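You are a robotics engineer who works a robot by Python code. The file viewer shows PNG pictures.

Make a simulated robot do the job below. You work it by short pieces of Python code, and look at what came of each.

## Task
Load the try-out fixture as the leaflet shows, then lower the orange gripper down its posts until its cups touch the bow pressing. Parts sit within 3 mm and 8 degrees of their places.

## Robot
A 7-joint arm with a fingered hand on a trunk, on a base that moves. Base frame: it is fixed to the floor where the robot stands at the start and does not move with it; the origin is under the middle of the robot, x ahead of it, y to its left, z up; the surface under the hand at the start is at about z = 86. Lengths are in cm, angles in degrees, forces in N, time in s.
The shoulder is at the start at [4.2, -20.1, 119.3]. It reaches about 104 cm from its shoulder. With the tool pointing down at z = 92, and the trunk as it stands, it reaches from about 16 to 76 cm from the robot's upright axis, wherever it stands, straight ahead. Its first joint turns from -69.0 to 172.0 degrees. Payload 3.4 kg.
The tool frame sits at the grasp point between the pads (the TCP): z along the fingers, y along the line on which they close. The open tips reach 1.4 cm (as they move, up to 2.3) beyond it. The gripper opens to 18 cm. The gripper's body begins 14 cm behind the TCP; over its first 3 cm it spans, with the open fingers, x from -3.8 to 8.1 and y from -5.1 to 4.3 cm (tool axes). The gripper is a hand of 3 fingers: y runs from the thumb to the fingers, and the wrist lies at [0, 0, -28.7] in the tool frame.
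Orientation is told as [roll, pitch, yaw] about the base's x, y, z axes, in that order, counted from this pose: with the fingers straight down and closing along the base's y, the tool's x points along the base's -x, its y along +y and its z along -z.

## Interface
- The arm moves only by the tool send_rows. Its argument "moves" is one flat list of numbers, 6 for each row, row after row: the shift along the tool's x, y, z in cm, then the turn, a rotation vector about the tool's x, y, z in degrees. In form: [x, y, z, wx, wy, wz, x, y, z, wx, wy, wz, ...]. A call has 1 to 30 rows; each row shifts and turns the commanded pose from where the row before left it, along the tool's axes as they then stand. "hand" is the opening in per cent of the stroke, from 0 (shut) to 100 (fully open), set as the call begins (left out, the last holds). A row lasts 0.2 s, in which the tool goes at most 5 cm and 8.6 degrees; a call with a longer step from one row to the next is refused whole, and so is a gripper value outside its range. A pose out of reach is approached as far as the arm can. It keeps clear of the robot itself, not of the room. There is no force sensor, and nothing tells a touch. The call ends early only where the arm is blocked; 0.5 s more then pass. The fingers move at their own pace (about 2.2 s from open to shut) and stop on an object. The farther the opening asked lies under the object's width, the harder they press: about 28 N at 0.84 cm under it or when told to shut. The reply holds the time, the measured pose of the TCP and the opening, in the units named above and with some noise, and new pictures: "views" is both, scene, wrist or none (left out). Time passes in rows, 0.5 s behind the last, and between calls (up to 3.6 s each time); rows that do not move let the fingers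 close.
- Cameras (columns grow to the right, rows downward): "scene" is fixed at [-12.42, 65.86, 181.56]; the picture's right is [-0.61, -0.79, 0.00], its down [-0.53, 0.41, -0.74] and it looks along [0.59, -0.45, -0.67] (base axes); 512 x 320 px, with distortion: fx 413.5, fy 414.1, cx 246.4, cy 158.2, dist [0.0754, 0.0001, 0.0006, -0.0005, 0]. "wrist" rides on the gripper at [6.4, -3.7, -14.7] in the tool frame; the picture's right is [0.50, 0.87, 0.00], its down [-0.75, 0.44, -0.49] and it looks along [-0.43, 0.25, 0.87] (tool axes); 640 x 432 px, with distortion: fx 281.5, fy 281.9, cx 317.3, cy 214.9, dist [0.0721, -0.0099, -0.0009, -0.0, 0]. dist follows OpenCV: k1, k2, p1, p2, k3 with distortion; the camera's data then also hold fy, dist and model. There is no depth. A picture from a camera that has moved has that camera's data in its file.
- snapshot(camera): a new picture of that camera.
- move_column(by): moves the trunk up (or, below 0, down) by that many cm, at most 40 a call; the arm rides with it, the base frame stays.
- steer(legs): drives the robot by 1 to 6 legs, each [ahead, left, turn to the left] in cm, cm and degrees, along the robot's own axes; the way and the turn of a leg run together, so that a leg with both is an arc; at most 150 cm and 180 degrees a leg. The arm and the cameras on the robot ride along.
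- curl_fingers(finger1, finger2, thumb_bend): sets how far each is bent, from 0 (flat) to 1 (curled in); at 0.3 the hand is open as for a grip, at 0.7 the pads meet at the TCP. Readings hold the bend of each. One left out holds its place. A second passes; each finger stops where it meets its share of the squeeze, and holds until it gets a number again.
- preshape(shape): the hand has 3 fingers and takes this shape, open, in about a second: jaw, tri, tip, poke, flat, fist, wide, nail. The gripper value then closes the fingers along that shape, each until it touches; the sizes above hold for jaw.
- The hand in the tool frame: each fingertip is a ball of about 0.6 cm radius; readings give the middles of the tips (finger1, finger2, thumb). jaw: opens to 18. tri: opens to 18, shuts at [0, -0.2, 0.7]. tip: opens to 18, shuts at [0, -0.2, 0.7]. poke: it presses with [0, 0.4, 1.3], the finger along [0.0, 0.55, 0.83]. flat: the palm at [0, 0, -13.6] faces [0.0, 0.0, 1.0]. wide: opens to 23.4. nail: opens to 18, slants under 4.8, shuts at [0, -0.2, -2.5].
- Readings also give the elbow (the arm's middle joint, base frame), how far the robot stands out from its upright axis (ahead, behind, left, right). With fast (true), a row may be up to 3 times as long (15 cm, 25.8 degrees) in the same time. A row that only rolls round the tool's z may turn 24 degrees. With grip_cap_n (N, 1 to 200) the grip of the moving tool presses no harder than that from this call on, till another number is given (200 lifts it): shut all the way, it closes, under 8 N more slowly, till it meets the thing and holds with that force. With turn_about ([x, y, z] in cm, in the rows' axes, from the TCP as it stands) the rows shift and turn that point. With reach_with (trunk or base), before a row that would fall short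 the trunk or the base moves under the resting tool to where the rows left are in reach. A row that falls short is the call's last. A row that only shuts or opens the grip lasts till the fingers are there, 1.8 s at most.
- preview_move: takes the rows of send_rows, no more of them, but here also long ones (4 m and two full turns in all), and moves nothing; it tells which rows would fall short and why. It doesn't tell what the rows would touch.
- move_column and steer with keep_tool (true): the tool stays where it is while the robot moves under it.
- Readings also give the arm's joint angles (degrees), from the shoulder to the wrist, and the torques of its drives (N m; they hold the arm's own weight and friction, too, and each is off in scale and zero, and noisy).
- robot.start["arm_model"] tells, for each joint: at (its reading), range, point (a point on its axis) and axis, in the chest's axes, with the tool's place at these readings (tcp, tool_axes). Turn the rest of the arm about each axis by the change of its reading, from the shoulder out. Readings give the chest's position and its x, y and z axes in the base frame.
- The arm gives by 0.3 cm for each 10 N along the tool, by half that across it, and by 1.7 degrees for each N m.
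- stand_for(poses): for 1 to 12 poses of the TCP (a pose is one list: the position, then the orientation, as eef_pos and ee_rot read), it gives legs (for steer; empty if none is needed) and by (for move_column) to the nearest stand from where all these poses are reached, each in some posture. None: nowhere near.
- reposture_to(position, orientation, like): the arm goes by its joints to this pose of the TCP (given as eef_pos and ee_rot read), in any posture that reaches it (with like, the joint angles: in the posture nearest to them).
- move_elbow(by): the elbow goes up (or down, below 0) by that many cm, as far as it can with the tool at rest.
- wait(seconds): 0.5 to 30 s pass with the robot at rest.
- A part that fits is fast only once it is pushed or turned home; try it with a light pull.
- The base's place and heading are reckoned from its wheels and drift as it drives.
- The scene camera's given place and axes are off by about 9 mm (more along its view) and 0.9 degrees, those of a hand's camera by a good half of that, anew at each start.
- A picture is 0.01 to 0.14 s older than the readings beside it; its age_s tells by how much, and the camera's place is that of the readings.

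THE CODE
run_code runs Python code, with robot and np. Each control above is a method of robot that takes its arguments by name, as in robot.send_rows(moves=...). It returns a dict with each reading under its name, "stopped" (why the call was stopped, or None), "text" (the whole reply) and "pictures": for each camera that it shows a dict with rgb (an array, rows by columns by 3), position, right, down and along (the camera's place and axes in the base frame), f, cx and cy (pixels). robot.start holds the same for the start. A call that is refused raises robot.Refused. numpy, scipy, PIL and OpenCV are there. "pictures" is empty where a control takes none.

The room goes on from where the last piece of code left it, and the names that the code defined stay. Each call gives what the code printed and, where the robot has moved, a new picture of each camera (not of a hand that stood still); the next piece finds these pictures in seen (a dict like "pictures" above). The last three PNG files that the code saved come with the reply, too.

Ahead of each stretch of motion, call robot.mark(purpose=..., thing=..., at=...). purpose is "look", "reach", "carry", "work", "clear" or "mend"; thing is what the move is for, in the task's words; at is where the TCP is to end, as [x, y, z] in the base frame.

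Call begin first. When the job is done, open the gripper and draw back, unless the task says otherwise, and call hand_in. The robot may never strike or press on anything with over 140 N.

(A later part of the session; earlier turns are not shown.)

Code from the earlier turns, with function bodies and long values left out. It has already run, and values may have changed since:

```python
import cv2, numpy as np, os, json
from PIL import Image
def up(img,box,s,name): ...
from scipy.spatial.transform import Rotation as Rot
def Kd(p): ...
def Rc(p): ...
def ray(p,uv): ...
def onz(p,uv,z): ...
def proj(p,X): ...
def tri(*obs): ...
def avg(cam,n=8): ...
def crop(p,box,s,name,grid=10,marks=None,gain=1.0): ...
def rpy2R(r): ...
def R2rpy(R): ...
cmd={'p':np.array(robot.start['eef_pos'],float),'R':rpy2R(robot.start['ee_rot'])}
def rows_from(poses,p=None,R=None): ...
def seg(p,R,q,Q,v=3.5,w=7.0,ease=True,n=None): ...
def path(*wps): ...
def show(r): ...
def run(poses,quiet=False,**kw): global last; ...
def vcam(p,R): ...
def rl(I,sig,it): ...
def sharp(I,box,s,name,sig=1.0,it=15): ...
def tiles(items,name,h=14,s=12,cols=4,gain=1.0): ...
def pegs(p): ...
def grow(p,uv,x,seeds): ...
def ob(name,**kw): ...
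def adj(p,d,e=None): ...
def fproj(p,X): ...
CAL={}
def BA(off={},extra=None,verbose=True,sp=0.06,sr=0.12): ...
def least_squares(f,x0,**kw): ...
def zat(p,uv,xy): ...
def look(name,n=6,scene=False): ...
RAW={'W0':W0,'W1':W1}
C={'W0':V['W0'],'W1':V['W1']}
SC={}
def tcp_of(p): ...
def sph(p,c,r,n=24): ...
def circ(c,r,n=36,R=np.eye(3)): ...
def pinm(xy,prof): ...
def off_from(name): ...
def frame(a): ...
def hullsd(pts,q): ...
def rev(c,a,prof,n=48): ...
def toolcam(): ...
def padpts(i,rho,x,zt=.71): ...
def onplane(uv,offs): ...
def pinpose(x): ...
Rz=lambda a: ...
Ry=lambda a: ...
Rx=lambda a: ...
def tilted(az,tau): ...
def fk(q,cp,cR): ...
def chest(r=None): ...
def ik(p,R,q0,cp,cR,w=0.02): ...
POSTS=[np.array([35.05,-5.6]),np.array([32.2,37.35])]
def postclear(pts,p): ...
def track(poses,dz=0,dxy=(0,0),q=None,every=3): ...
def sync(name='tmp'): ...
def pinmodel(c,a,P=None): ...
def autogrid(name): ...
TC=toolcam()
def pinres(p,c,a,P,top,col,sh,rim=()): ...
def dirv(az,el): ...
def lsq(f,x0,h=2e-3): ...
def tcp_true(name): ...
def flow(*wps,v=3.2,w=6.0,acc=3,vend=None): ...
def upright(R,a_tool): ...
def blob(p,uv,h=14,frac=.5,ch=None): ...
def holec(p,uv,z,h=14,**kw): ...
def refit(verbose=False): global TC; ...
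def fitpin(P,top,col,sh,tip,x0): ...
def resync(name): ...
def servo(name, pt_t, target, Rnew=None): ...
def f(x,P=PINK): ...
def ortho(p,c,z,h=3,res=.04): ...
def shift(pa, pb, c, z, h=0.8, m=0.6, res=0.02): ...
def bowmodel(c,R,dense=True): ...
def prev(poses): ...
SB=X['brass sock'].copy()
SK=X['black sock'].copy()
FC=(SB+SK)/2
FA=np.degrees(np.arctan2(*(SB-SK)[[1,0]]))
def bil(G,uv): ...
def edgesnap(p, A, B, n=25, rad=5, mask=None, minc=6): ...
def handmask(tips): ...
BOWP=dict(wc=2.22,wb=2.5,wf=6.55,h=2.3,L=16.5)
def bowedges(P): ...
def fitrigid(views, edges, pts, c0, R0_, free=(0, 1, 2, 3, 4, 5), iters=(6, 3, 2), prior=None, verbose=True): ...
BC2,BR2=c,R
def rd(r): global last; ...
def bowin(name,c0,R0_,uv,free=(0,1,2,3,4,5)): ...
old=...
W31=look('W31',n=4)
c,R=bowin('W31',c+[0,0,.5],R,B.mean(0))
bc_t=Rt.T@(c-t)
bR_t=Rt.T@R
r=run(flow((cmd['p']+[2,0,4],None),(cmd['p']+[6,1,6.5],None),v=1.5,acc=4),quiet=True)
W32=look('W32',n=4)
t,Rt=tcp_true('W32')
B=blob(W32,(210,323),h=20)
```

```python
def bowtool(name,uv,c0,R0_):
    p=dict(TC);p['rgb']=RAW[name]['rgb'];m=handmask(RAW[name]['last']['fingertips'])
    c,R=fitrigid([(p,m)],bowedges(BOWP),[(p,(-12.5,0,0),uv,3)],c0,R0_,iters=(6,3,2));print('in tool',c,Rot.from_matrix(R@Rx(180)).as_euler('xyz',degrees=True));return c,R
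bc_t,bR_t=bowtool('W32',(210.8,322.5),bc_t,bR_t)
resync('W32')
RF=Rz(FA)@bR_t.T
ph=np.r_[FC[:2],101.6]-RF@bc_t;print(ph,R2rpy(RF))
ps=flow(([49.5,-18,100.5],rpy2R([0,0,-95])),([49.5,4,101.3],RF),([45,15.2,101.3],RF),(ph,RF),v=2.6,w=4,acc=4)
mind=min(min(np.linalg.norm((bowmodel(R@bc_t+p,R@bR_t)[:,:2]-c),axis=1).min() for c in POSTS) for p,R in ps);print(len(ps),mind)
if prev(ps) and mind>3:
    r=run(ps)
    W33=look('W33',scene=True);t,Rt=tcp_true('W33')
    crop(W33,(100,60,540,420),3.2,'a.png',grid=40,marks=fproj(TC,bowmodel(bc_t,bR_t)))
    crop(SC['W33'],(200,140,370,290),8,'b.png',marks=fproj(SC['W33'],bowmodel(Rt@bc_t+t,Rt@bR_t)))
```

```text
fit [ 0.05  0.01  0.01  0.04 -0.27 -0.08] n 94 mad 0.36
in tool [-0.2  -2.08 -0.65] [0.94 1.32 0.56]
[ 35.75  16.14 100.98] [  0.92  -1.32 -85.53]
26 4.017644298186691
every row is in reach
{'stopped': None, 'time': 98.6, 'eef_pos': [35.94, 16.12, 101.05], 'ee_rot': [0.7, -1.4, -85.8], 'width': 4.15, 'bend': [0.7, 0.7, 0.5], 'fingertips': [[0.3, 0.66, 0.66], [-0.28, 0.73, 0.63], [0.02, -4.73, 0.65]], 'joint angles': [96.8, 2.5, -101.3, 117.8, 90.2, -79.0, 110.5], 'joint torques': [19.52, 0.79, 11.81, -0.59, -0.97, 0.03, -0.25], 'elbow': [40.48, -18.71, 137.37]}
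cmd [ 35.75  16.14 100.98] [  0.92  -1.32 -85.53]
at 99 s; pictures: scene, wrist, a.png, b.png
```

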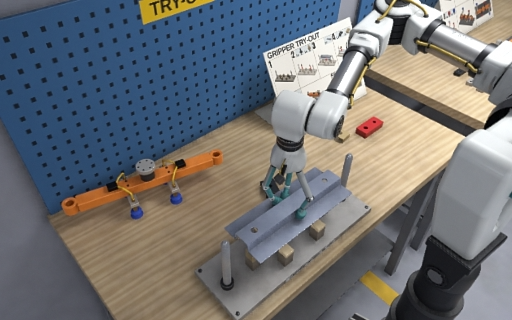

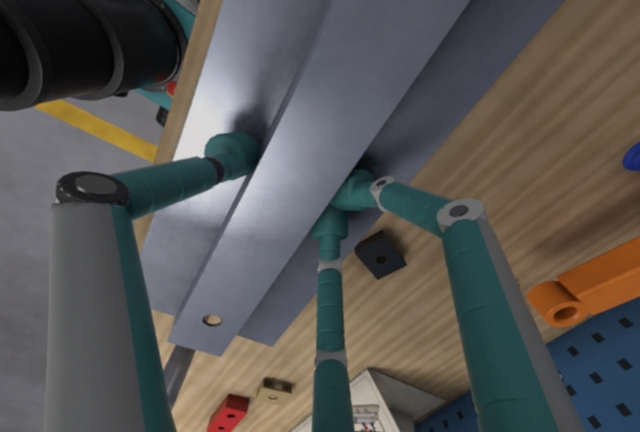

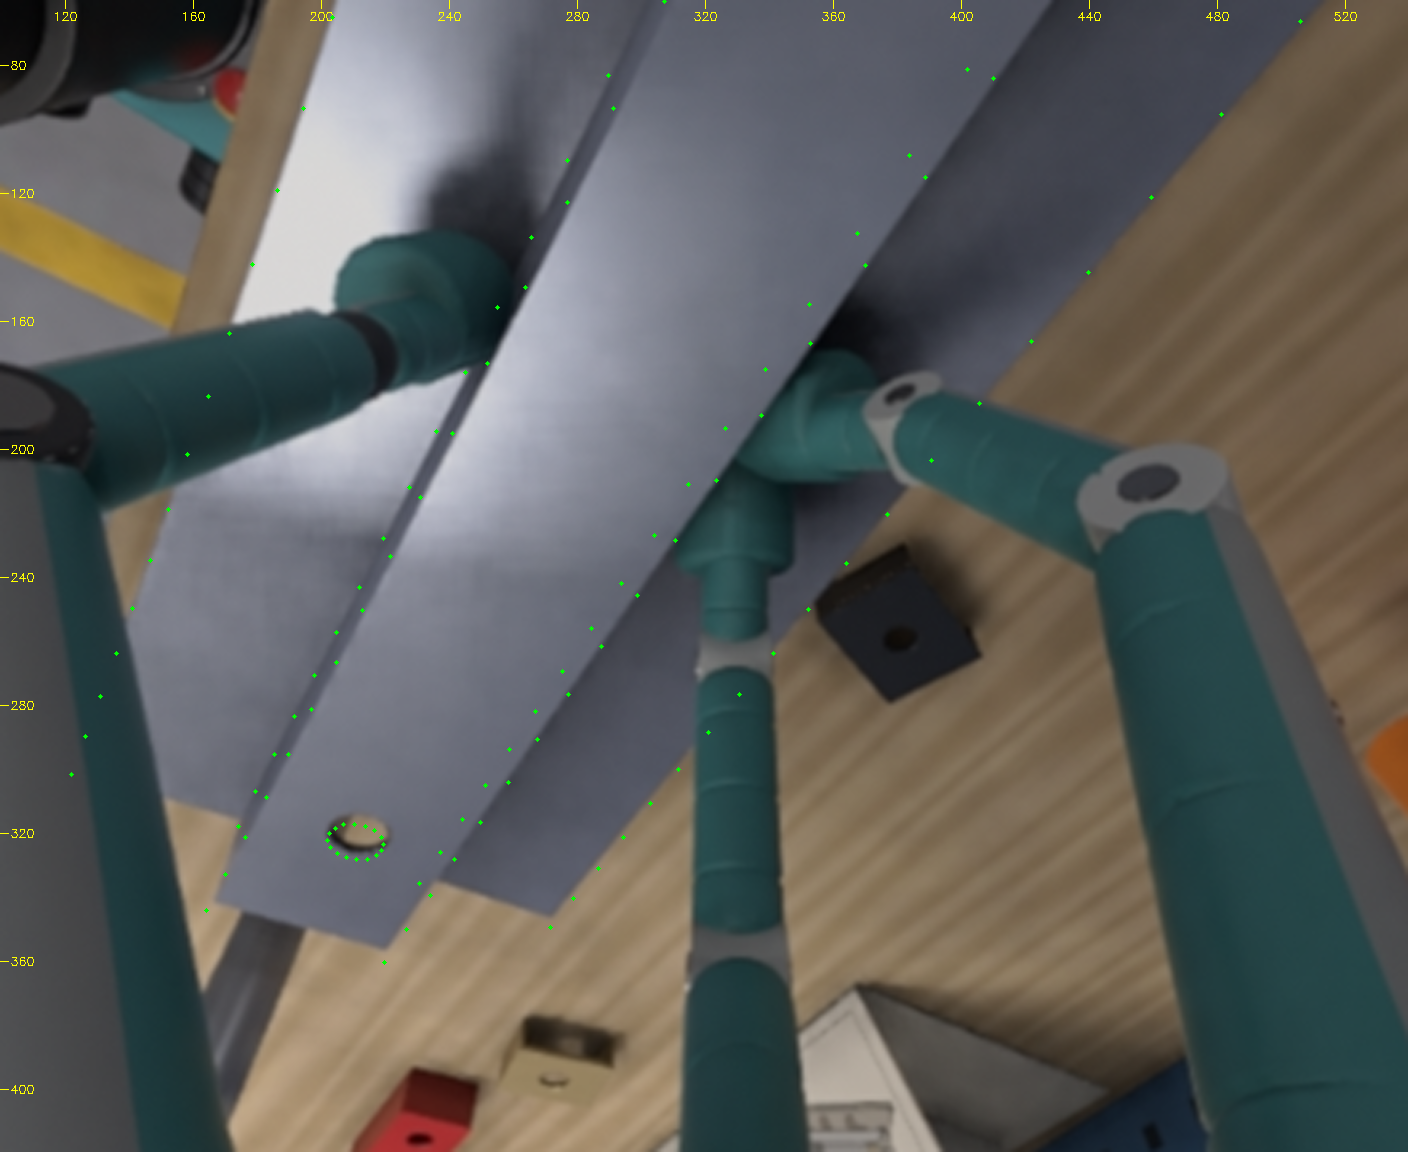

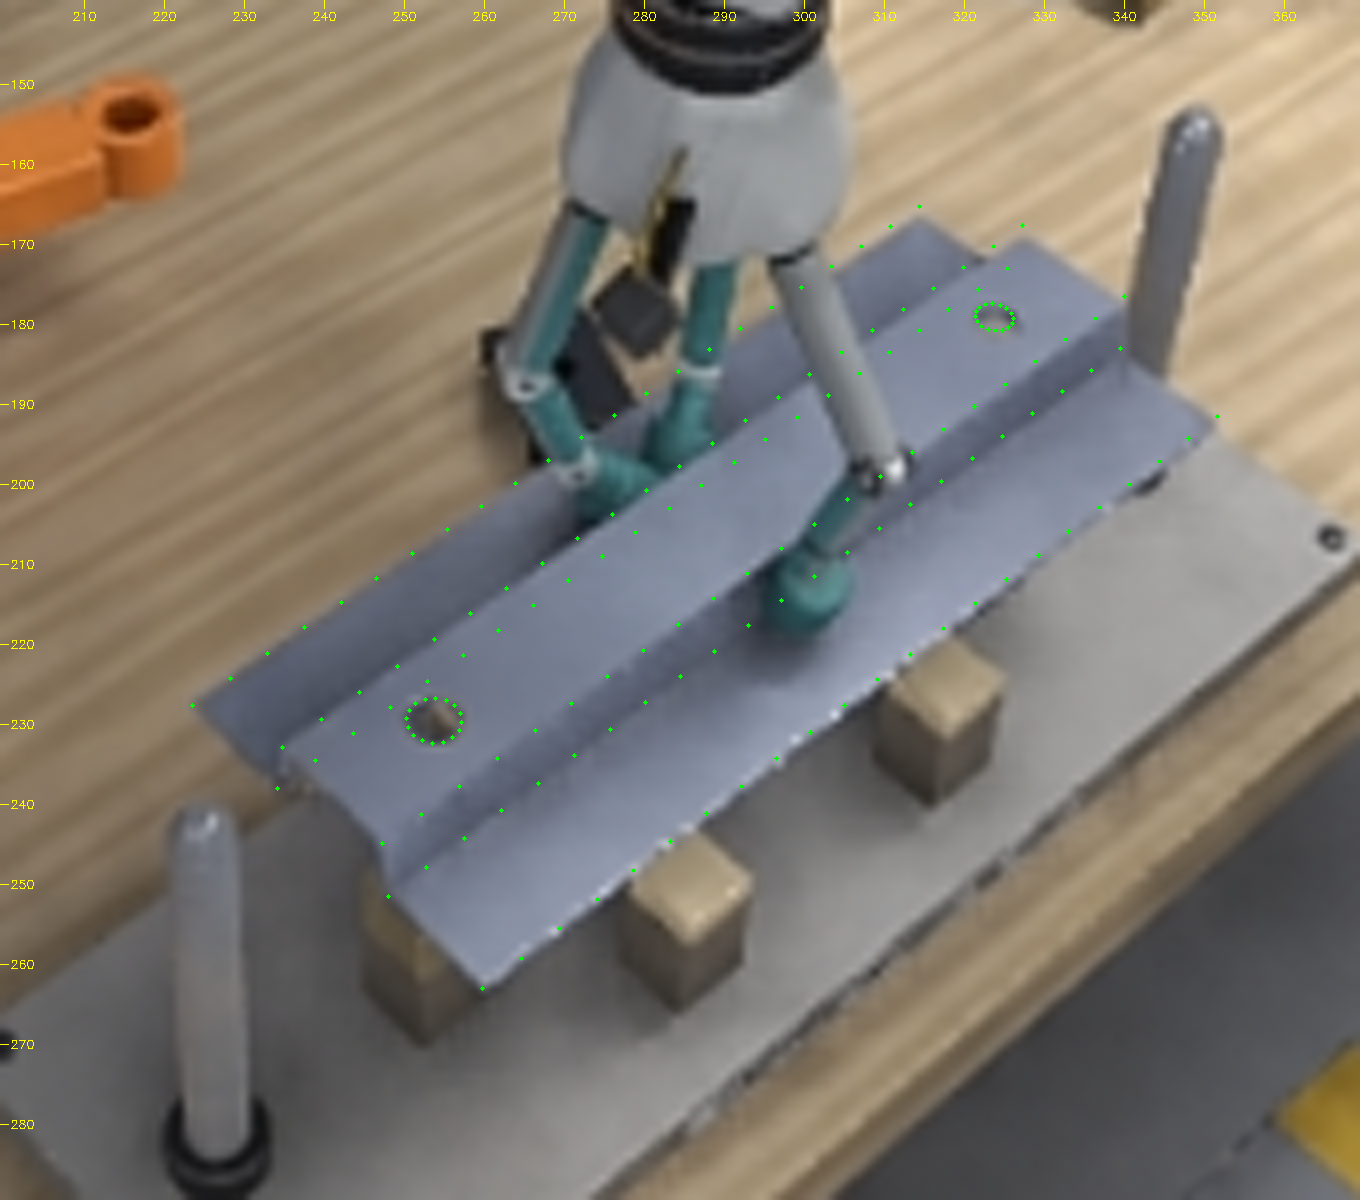

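```python
bc_t2,bR_t2=bowtool('W33',(211.7,320.2),bc_t,bR_t)
t,R=tcp_true('W33');print(t,R2rpy(R))
c=t+R@bc_t2;Rb=R@bR_t2
print('bow',c,Rot.from_matrix(Rb).as_euler('xyz',degrees=True),'holes',c+Rb@[12.5,0,0],c+Rb@[-12.5,0,0],SB,SK)
P=np.vstack([bowmodel(c,Rb),circ(SK+[0,0,.85],1.24,16),circ(SB+[0,0,.85],1.24,16),[SK+[0,0,3.75]],[SB+[0,0,3.75]]])
crop(C['W33'],(0,0,640,432),2,'a.png',grid=50,marks=fproj(C['W33'],P))
crop(C['W33'],(0,0,640,432),2,'b.png',grid=50)
s=SC['W33'];uv=fproj(s,np.array([33.7,15.8,97]));print(uv)
crop(s,(uv[0]-90,uv[1]-70,uv[0]+90,uv[1]+70),6,'c.png',grid=20)
```

```text
fit [-0.12  0.02  0.04  0.21 -1.03  0.  ] n 97 mad 0.35
in tool [-0.31 -2.06 -0.61] [1.15 2.35 0.58]
[ 36.12  16.28 100.99] [  0.99  -1.32 -85.65]
bow [ 34.08  15.83 101.57] [ 0.15 -1.04 93.81] holes [ 33.25  28.3  101.79] [ 34.91   3.36 101.34] [32.83 28.3  94.17] [34.55  3.29 94.24]
[290.77 215.12]
at 99 s; pictures: a.png, b.png, c.png
```

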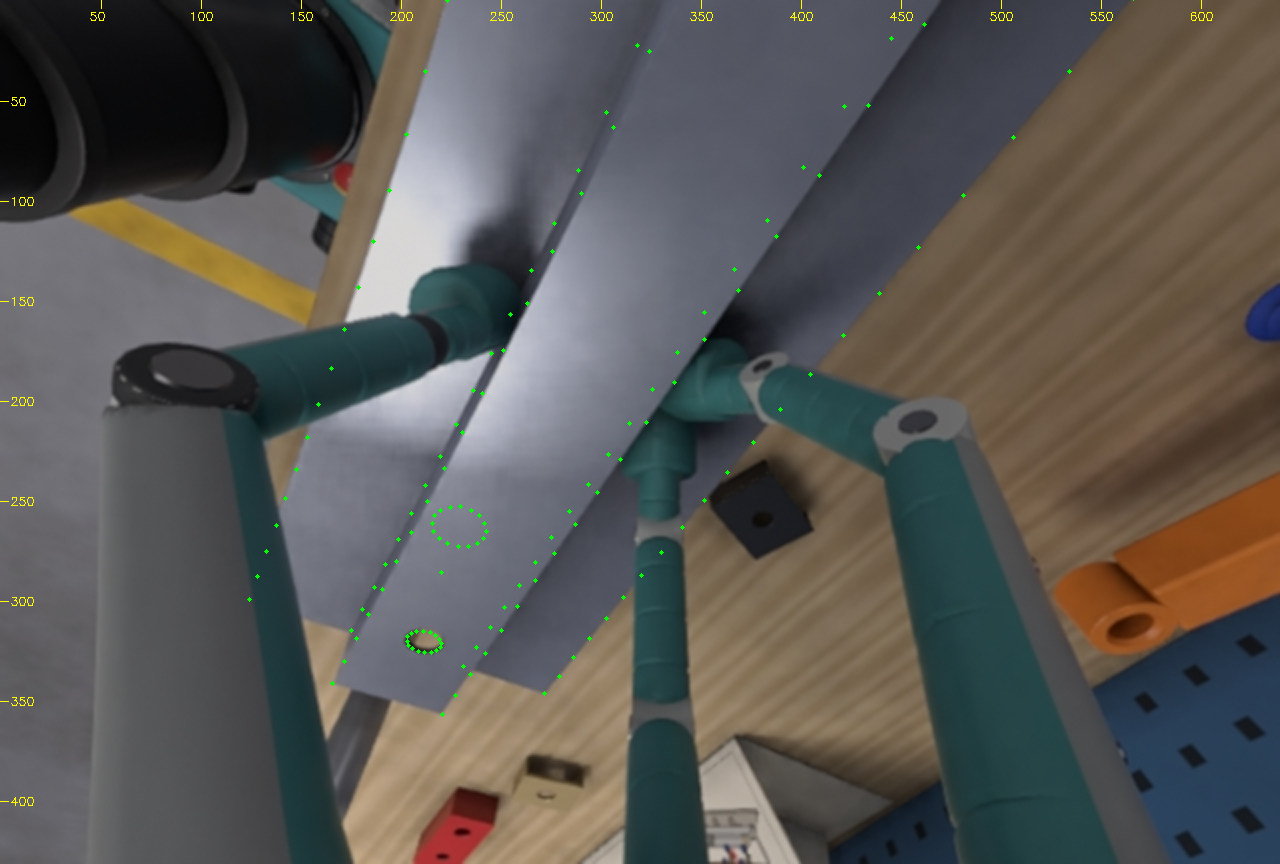

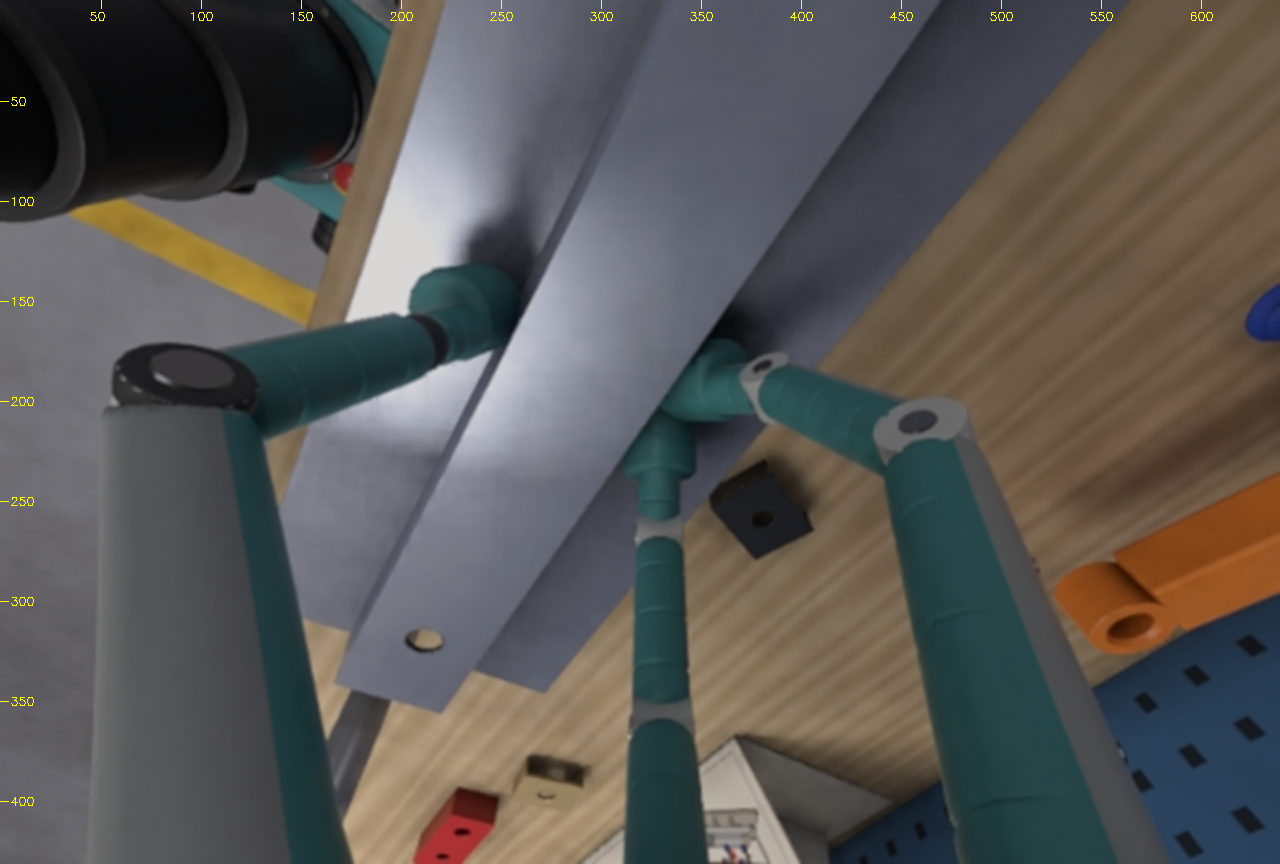

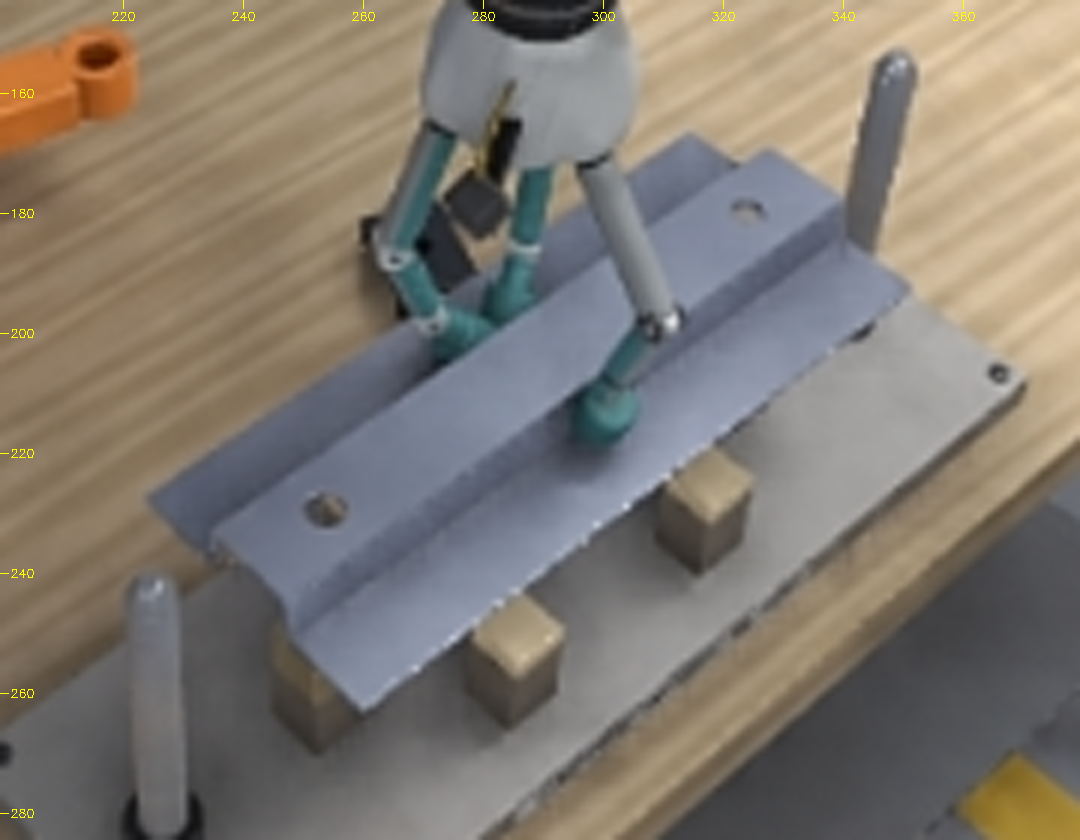

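```python
print(CAL['X'].keys() if isinstance(CAL['X'],dict) else CAL['X'])
print({k:np.round(v,2) for k,v in CAL['X'].items()} )
S=dict(CAL['V']['S']); S['rgb']=SC['W33']['rgb']
print(fproj(S,c+Rb@[12.5,0,0]),fproj(S,c+Rb@[-12.5,0,0]), fproj(SC['W33'],c+Rb@[12.5,0,0]))
crop(S,(200,150,360,270),7,'a.png',grid=20,marks=fproj(S,bowmodel(c,Rb)))
```

```text
dict_keys(['brass cap hole', 'black cap hole', 'plate screw', 'leaf BL', 'leaf TL', 'bow corner', 'black sock', 'brass sock', 'gr R', 'gr L', 'flange', 'screw L near', 'leaf TR', 'bcap c1', 'bcap c2', 'black pin tip', 'brass tip', 'brass collar', 'black collar', 'bcap c3', 'bcap c3b', 'scr R near', 'scr L far', 'bow hole L', 'bow fl near', 'crown nL', 'crown fL'])
{'brass cap hole': array([ 56.05, -27.87,  87.7 ]), 'black cap hole': array([51.43,  7.69, 87.7 ]), 'plate screw': array([42.69, -8.09, 88.01]), 'leaf BL': array([ 66.53, -13.31,  86.4 ]), 'leaf TL': array([ 81.63, -13.01, 112.5 ]), 'bow corner': array([ 44.44, -14.39,  86.05]), 'black sock': array([34.55,  3.29, 94.24]), 'brass sock': array([32.83, 28.3 , 94.17]), 'gr R': array([66.99, 16.6 , 94.55]), 'gr L': array([74.78, 59.06, 94.54]), 'flange': array([71.04, 37.7 , 99.04]), 'screw L near': array([24.74, 39.73, 87.93]), 'leaf TR': array([ 82.69, -55.42, 112.4 ]), 'bcap c1': array([ 58.31, -25.15,  87.64]), 'bcap c2': array([ 59.19, -29.42,  87.74]), 'black pin tip': array([58.67, -4.17, 91.52]), 'brass tip': array([ 49.19, -20.9 ,  91.41]), 'brass collar': array([ 49.16, -20.87,  88.2 ]), 'black collar': array([58.63, -4.17, 88.33]), 'bcap c3': array([ 52.96, -26.31,  87.63]), 'bcap c3b': array([ 53.02, -26.38,  85.88]), 'scr R near': array([27.93, -9.07, 87.96]), 'scr L far': array([39.55, 40.68, 88.  ]), 'bow hole L': array([ 37.38, -17.53,  88.19]), 'bow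 fl near': array([ 31.44, -12.81,  85.79]), 'crown nL': array([ 35.79, -13.  ,  88.45]), 'crown fL': array([ 40.19, -13.68,  88.42])}
[254.11 228.76] [323.87 179.61] [254.11 228.76]
at 99 s; pictures: a.png
```

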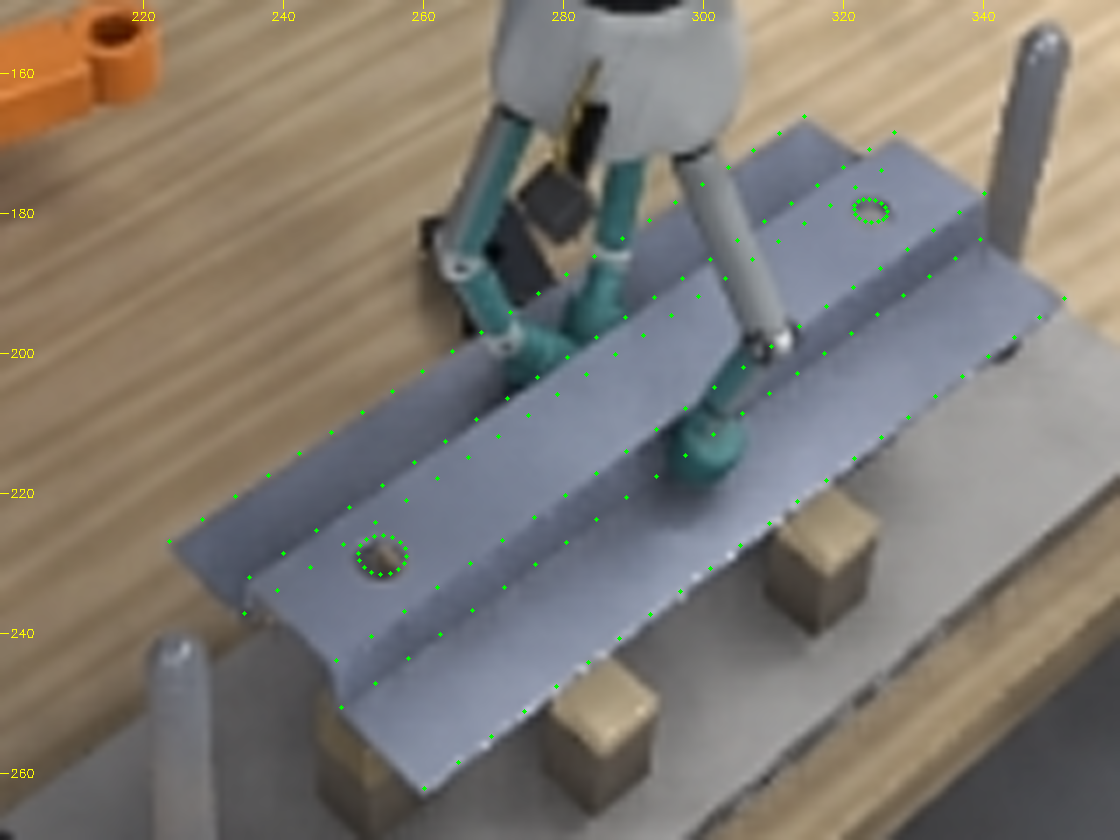

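```python
p=C['W33']
for k in ['brass cap hole','black cap hole','gr R']: print(k,fproj(p,CAL['X'][k]))
tiles_=[crop(p,(365,245,395,275),12,None,grid=5,gain=2),crop(p,(258,382,288,412),12,None,grid=5),crop(p,(550,298,580,328),12,None,grid=5)]
Image.fromarray(np.hstack(tiles_)).save('a.png')
autogrid('W33')
```

```text
brass cap hole [273.05 396.03]
black cap hole [380.57 259.05]
gr R [564.42 313.03]
W33 9 [0.03 0.01] [0.01 0.01]
at 99 s; pictures: a.png
```

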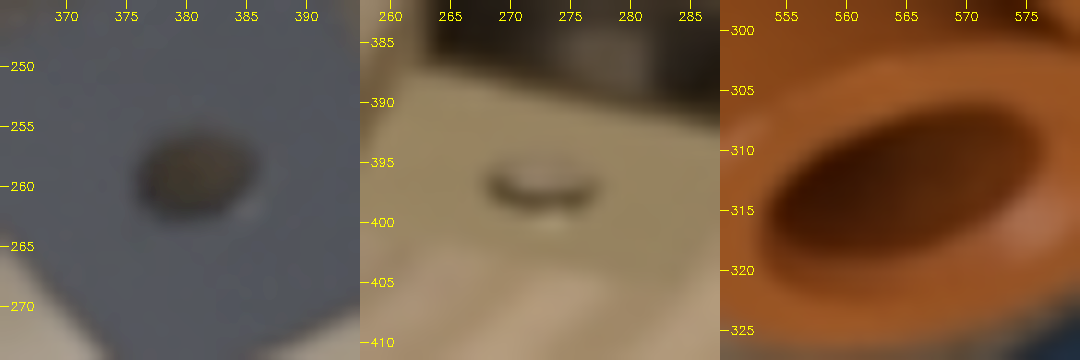

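```python
bc_t,bR_t=bc_t2,bR_t2
Rgoal=Rz(FA)@bR_t.T
pa,Qa=servo('W33',bc_t,[FC[0],FC[1],99.2],Rgoal)
pb=pa+[0,0,-2.0]
print(pa,R2rpy(Qa))
ps=path((pa,Qa,dict(v=.8,w=1)),(pb,None,dict(v=.5)))
print(len(ps))
if prev(ps):
    robot.mark(purpose='carry',thing='bow pressing',at=list(pb+[0,0,-1.9]))
    r=run(ps); rd(r)
    look('W34',scene=True)
    s=SC['W34'];crop(s,(200,160,360,280),7,'a.png',grid=20)
    crop(C['W34'],(160,240,300,360),8,'b.png',grid=20)
```

```text
[35.36 16.1  98.61] [  1.06  -2.36 -85.42]
10
every row is in reach
{'stopped': None, 'time': 101.0, 'eef_pos': [35.69, 16.27, 96.7], 'ee_rot': [0.8, -2.1, -85.8], 'width': 4.15, 'bend': [0.7, 0.7, 0.5], 'fingertips': [[0.3, 0.66, 0.66], [-0.28, 0.73, 0.63], [0.02, -4.73, 0.65]], 'joint angles': [93.3, 1.1, -105.4, 116.5, 85.7, -77.3, 111.4], 'joint torques': [19.13, -0.41, 11.6, -0.47, -1.2, 0.29, -0.17], 'elbow': [40.89, -17.8, 134.86]}
cmd [35.36 16.1  96.61] [  1.06  -2.36 -85.42]
101.0 [35.69, 16.27, 96.7] [0.7, 0.7, 0.5] [[0.3, 0.66, 0.66], [-0.28, 0.73, 0.63], [0.02, -4.73, 0.65]] [19.13, -0.41, 11.6, -0.47, -1.2, 0.29, -0.17]
at 101 s; pictures: scene, wrist, a.png, b.png
```

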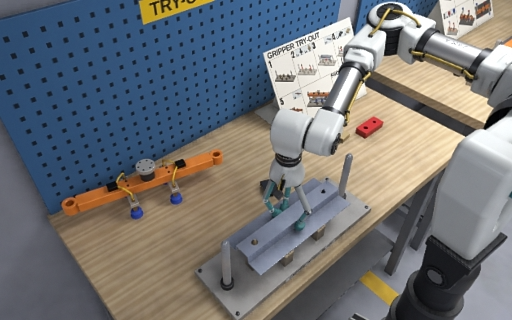

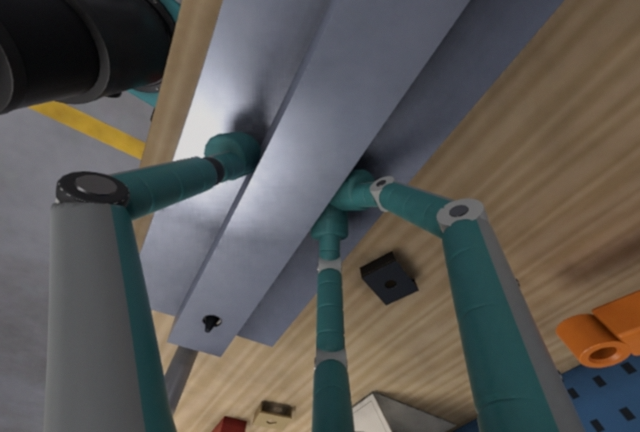

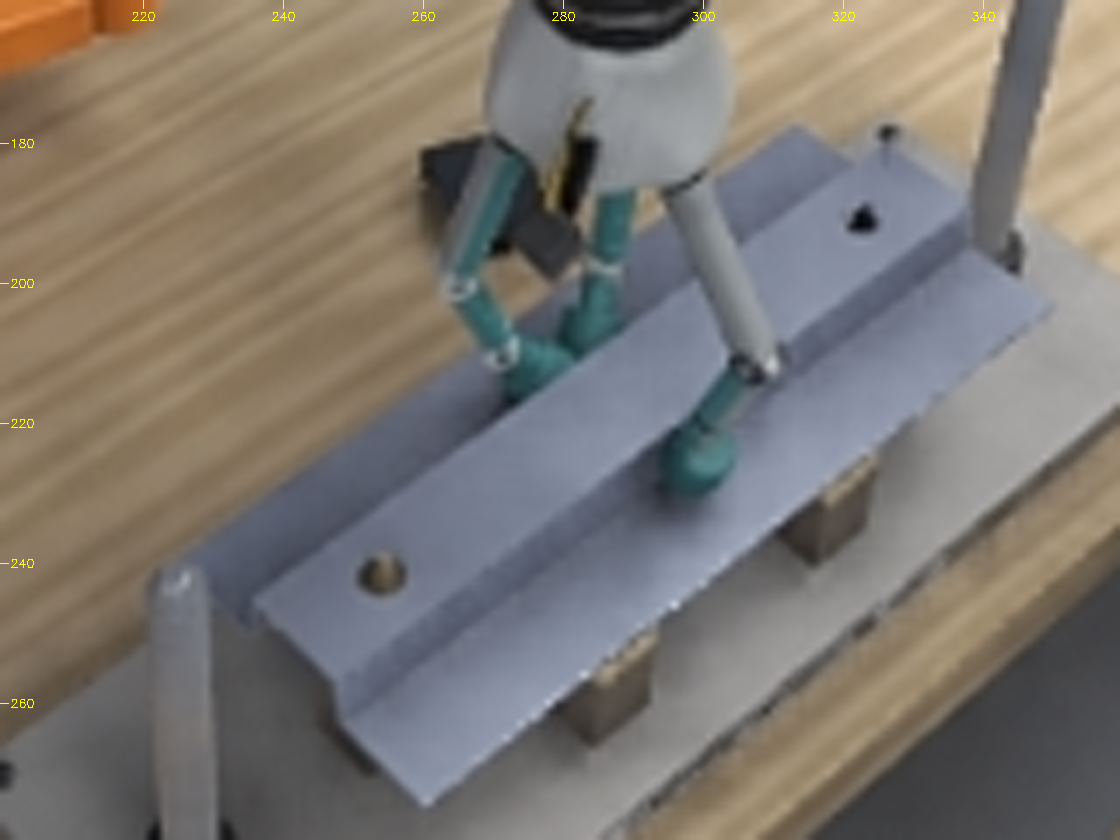

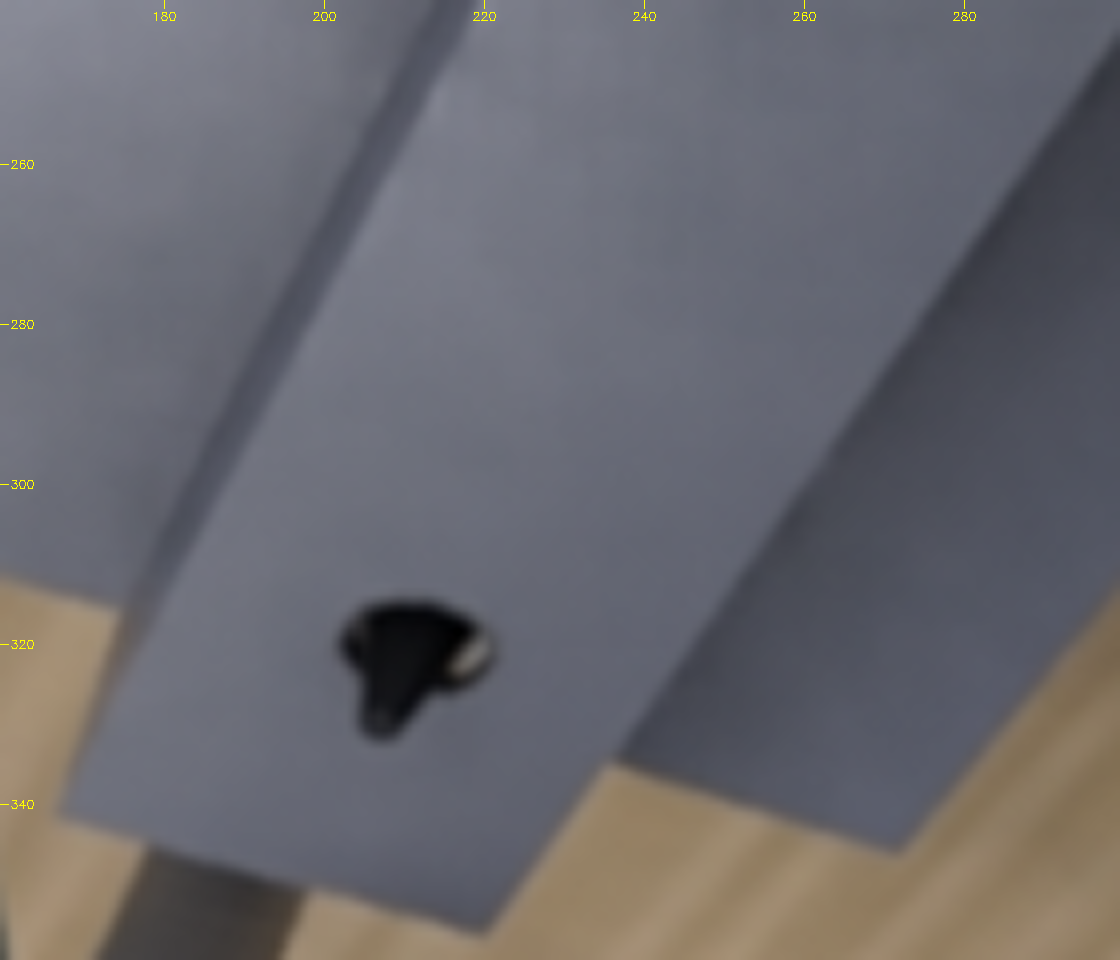

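```python
pc=cmd['p']+[0,0,-1.95]
ps=path((pc,None,dict(v=.45)))
r=run(ps); rd(r)
look('W35',scene=True)
s=SC['W35'];crop(s,(200,160,360,280),7,'a.png',grid=20)
crop(C['W35'],(160,240,300,360),8,'b.png',grid=20)
c,Rb=bowtool('W35',(211.7,320.2),bc_t,bR_t);t,R=tcp_true('W35');print(t+R@c)
```

```text
{'stopped': None, 'time': 102.5, 'eef_pos': [35.6, 16.2, 94.98], 'ee_rot': [1.1, -2.2, -85.8], 'width': 4.18, 'bend': [0.7, 0.7, 0.5], 'fingertips': [[0.3, 0.66, 0.66], [-0.28, 0.73, 0.63], [0.02, -4.73, 0.65]], 'joint angles': [91.7, 0.8, -107.2, 116.0, 83.2, -76.4, 111.8], 'joint torques': [16.78, -0.82, 10.47, 0.1, -0.64, 0.93, -0.05], 'elbow': [40.7, -17.61, 133.68]}
cmd [35.36 16.1  94.66] [  1.06  -2.36 -85.42]
102.5 [35.6, 16.2, 94.98] [0.7, 0.7, 0.5] [[0.3, 0.66, 0.66], [-0.28, 0.73, 0.63], [0.02, -4.73, 0.65]] [16.78, -0.82, 10.47, 0.1, -0.64, 0.93, -0.05]
fit [ 0.01 -0.01  0.04 -0.2   0.11 -0.02] n 98 mad 0.22
in tool [-0.3  -2.07 -0.57] [0.95 2.24 0.6 ]
[33.74 15.83 95.56]
at 102 s; pictures: scene, wrist, a.png, b.png
```

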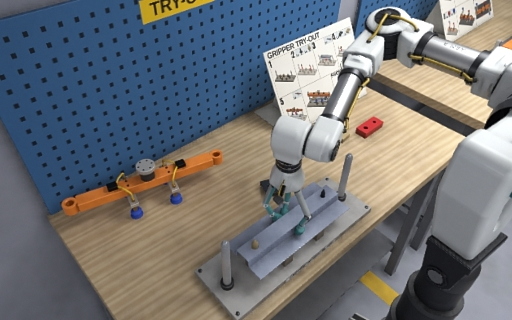

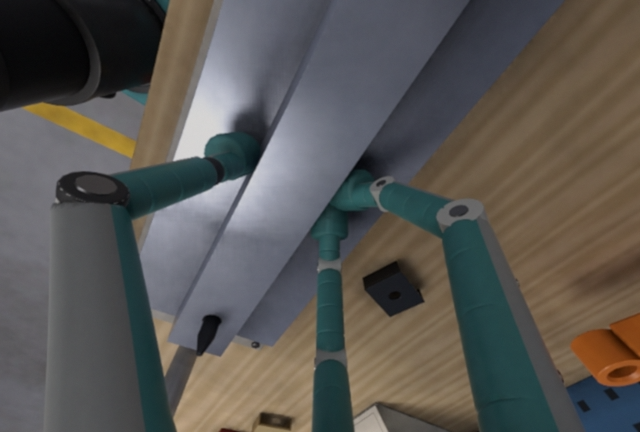

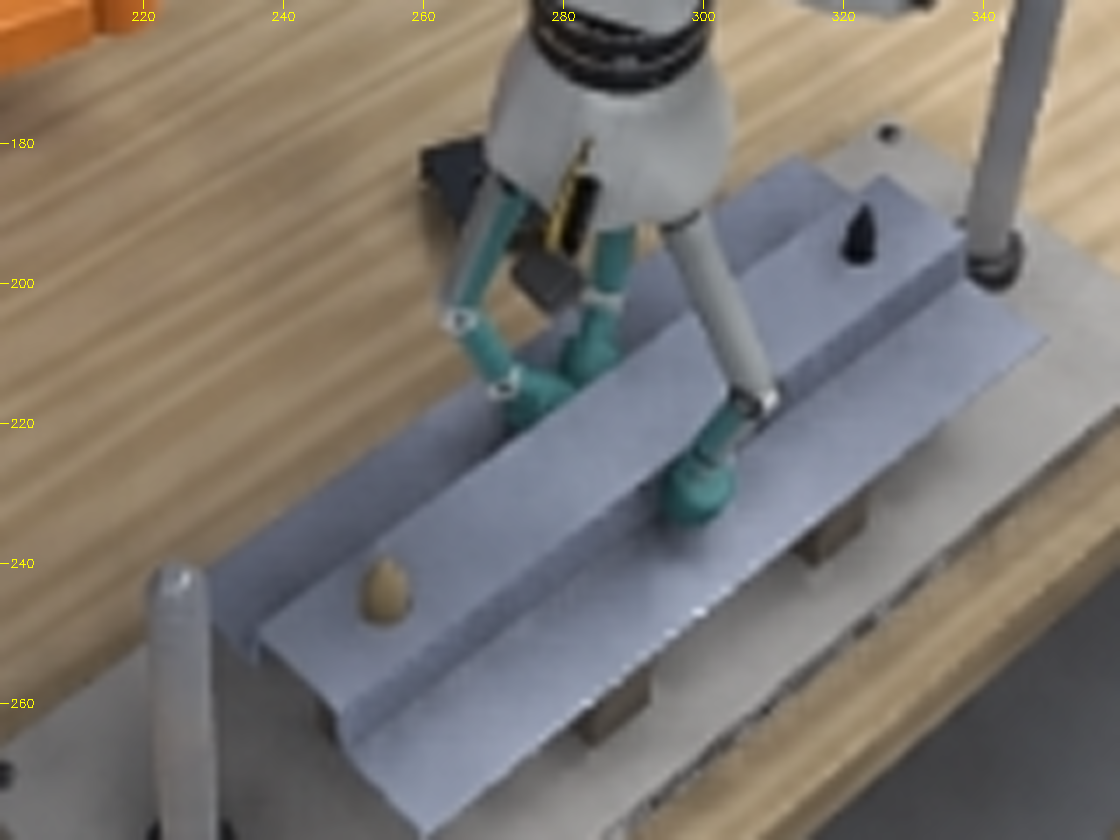

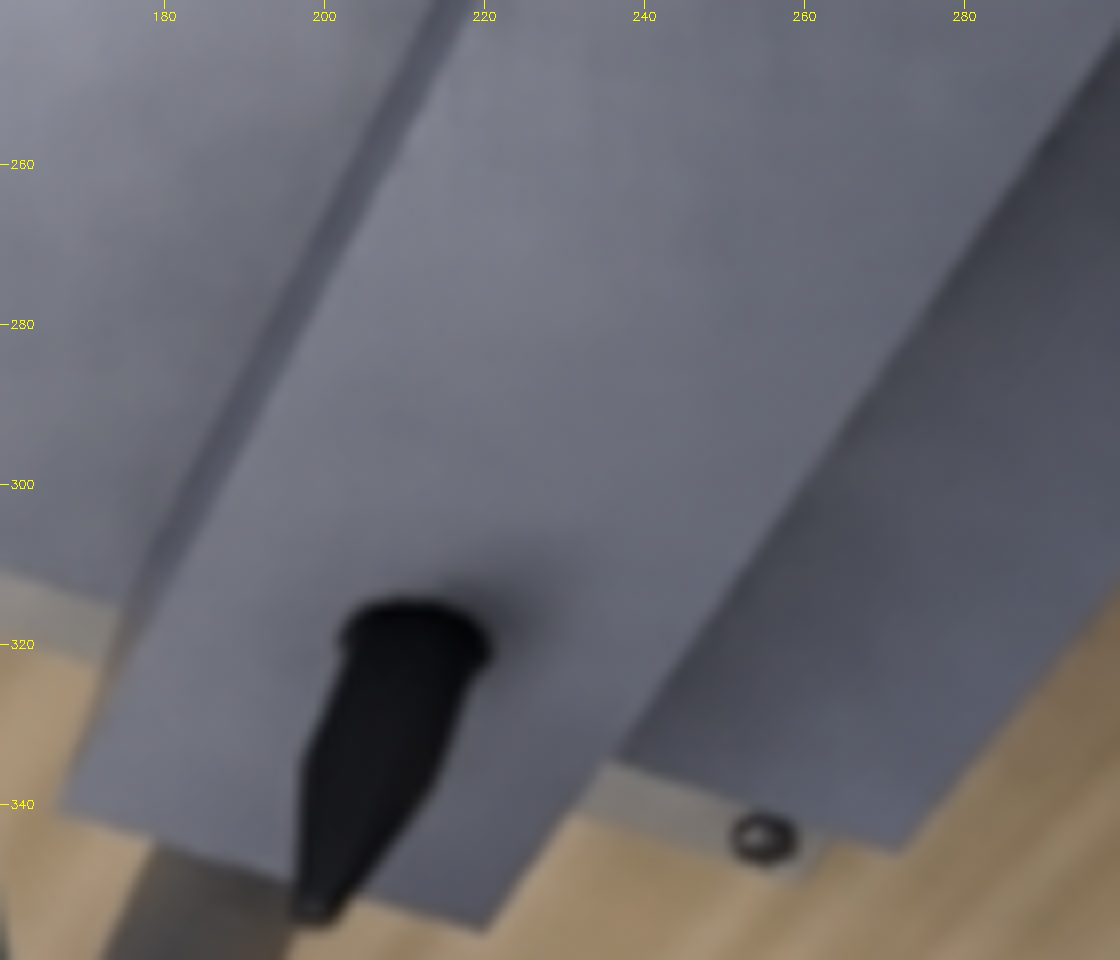

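```python
print(list(RAW.keys()))
def vis(X,mx=60):
    o=[]
    for k in RAW:
        p=C[k];d=np.array(X)-p['position'];z=d@p['along']
        if z>3 and np.linalg.norm(d)<mx and z/np.linalg.norm(d)>.55:
            uv=fproj(p,np.array(X))
            if 10<uv[0]<630 and 10<uv[1]<422:o.append((k,uv,np.linalg.norm(d)))
    return o
def gallery(X,names,half=4.5,size=300,gain=1.8,marks=None,fn='a.png',cols=4):
    ims=[]
    for k in names:
        p=C[k];uv=fproj(p,np.array(X));h=half*p['f']/((np.array(X)-p['position'])@p['along'])
        M=np.array([[size/2/h,0,size/2-uv[0]*size/2/h],[0,size/2/h,size/2-uv[1]*size/2/h]])
        im=cv2.warpAffine(p['rgb'],M,(size,size),flags=cv2.INTER_CUBIC)
        im=np.ascontiguousarray(np.clip(255*(np.clip(im,0,255)/255.)**(1/gain),0,255).astype(np.uint8))
        if marks is not None:
            for u in fproj(p,marks): q=M@np.r_[u,1];cv2.circle(im,(int(round(q[0])),int(round(q[1]))),1,(0,255,0),-1)
        cv2.putText(im,k,(4,14),0,.5,(255,255,0),1);ims.append(im)
    while len(ims)%cols: ims.append(np.zeros_like(ims[0]))
    Image.fromarray(np.vstack([np.hstack(ims[i:i+cols]) for i in range(0,len(ims),cols)])).save(fn)
KC=CAL['X']['black cap hole'];BC=CAL['X']['brass cap hole']
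vk=vis(KC);vb=vis(BC);print([(k,round(d)) for k,_,d in vk]);print([(k,round(d)) for k,_,d in vb])
gallery(KC,[k for k,_,d in vk][:24],size=220,cols=6,fn='a.png')
gallery(BC,[k for k,_,d in vb][:24],size=220,cols=6,fn='b.png',gain=1.2)
```

```text
['W0', 'W1', 'W2', 'W3', 'W3b', 'tmp', 'W4', 'W5', 'W6', 'W7', 'W8', 'W9', 'W10', 'W11', 'W12', 'W13', 'W14', 'W15', 'W16', 'W17', 'W18', 'W19', 'W20', 'W21', 'W22', 'W23', 'W24', 'W25', 'W26', 'W27', 'W28', 'W29', 'W30', 'W31', 'W32', 'W33', 'W34', 'W35']
[('W0', 57), ('W2', 41), ('tmp', 45), ('W8', 34), ('W9', 37), ('W16', 38), ('W17', 36), ('W18', 35), ('W19', 35), ('W20', 45), ('W33', 38), ('W34', 35), ('W35', 34)]
[('W0', 58), ('W2', 32), ('W3', 24), ('W3b', 24), ('tmp', 36), ('W4', 23), ('W5', 21), ('W6', 21), ('W7', 22), ('W8', 55), ('W13', 36), ('W16', 52), ('W17', 51), ('W18', 50), ('W19', 50), ('W20', 50), ('W21', 29), ('W22', 28), ('W23', 29), ('W24', 28), ('W25', 28), ('W26', 29), ('W27', 27), ('W28', 27), ('W29', 27), ('W30', 27), ('W31', 27), ('W32', 28)]
at 102 s; pictures: a.png, b.png
```

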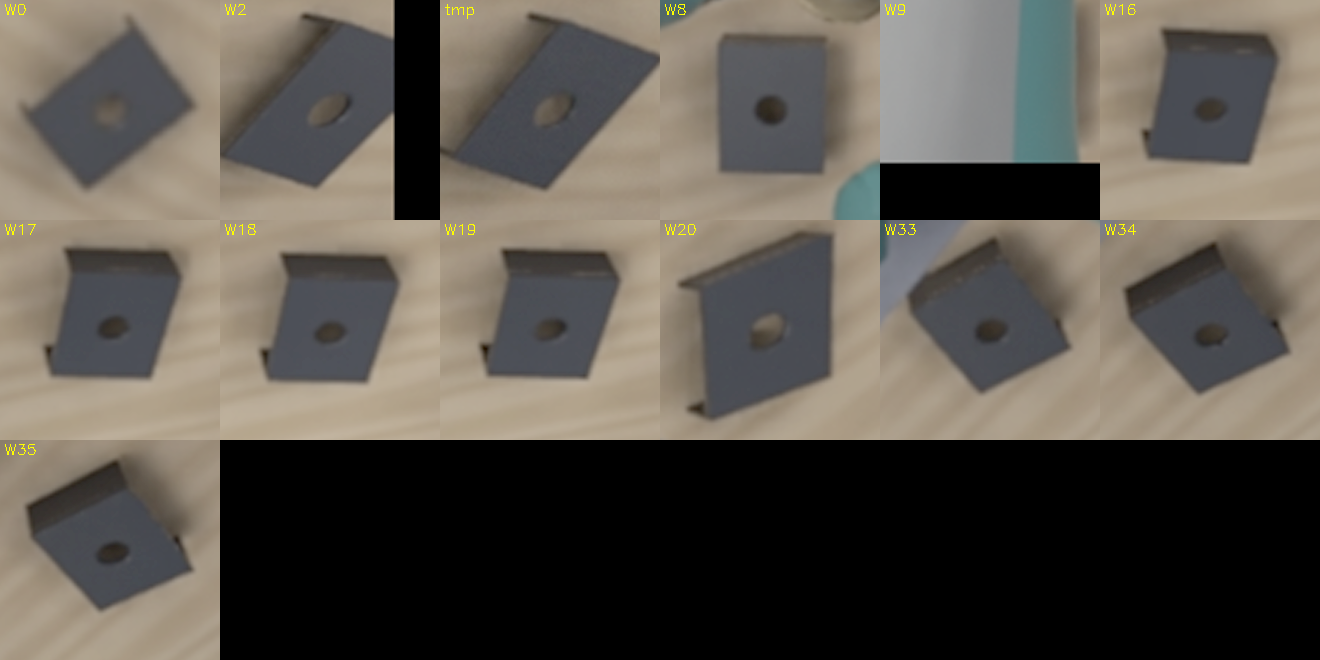

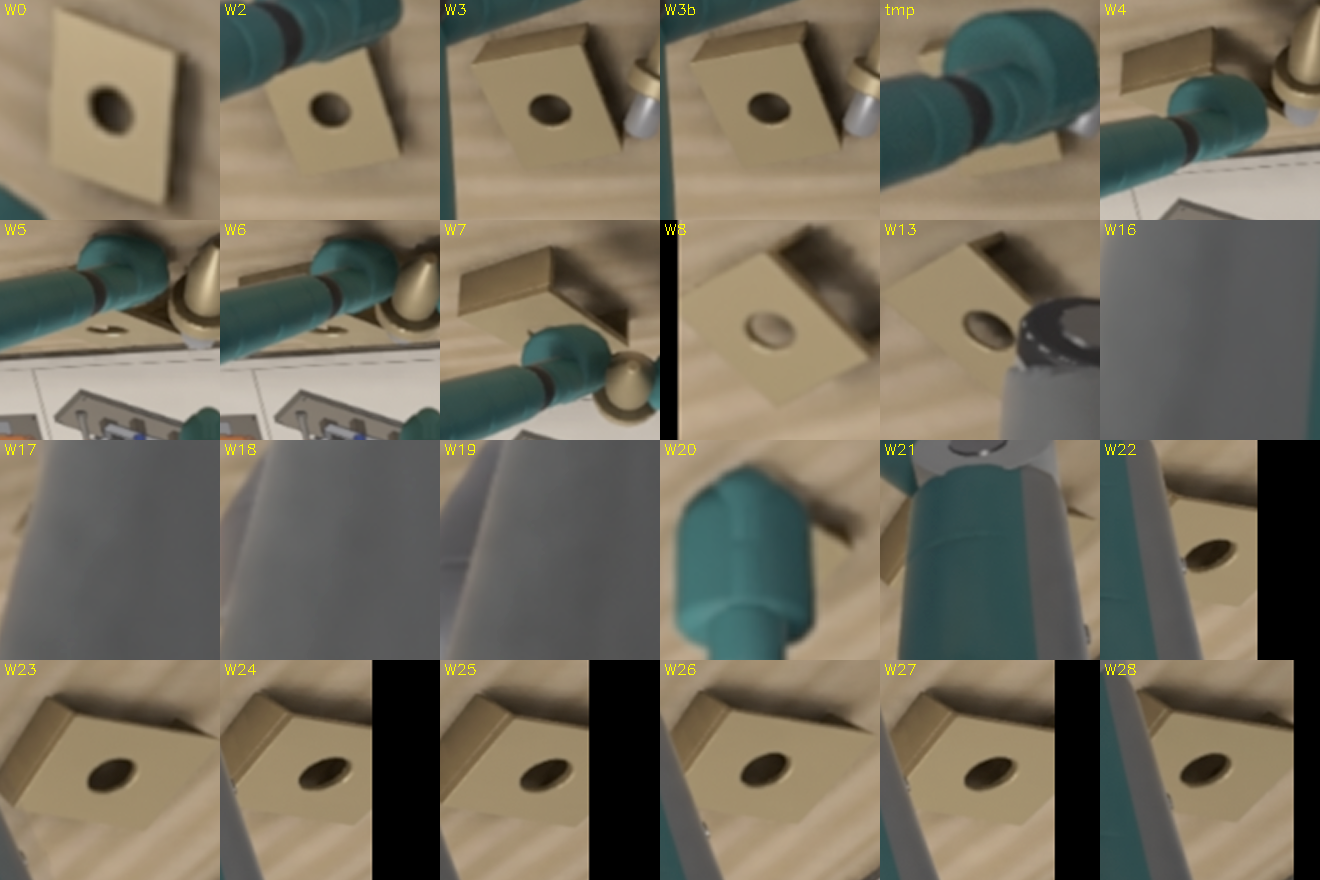

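```python
def clipmodel(c,R,L=2.75,W=2.17,H=1.72,rh=.65):
    P=[[x,y,0] for x in np.linspace(-L,L,7) for y in(-W,W)]+[[x,y,z] for x in(-L,L) for y in np.linspace(-W,W,5) for z in(0,-H)]
    return np.vstack([P,circ([0,0,0],rh,12)])@R.T+c
gallery(KC,['W8','W17','W20','W35','W33','W0'],size=400,cols=3,fn='a.png',marks=clipmodel(KC,Rz(-17)))
gallery(BC,['W0','W3','W7','W8','W23','W13'],size=400,cols=3,fn='b.png',gain=1.1,marks=clipmodel(BC,Rz(12),rh=.85))
```

```text
at 102 s; pictures: a.png, b.png
```

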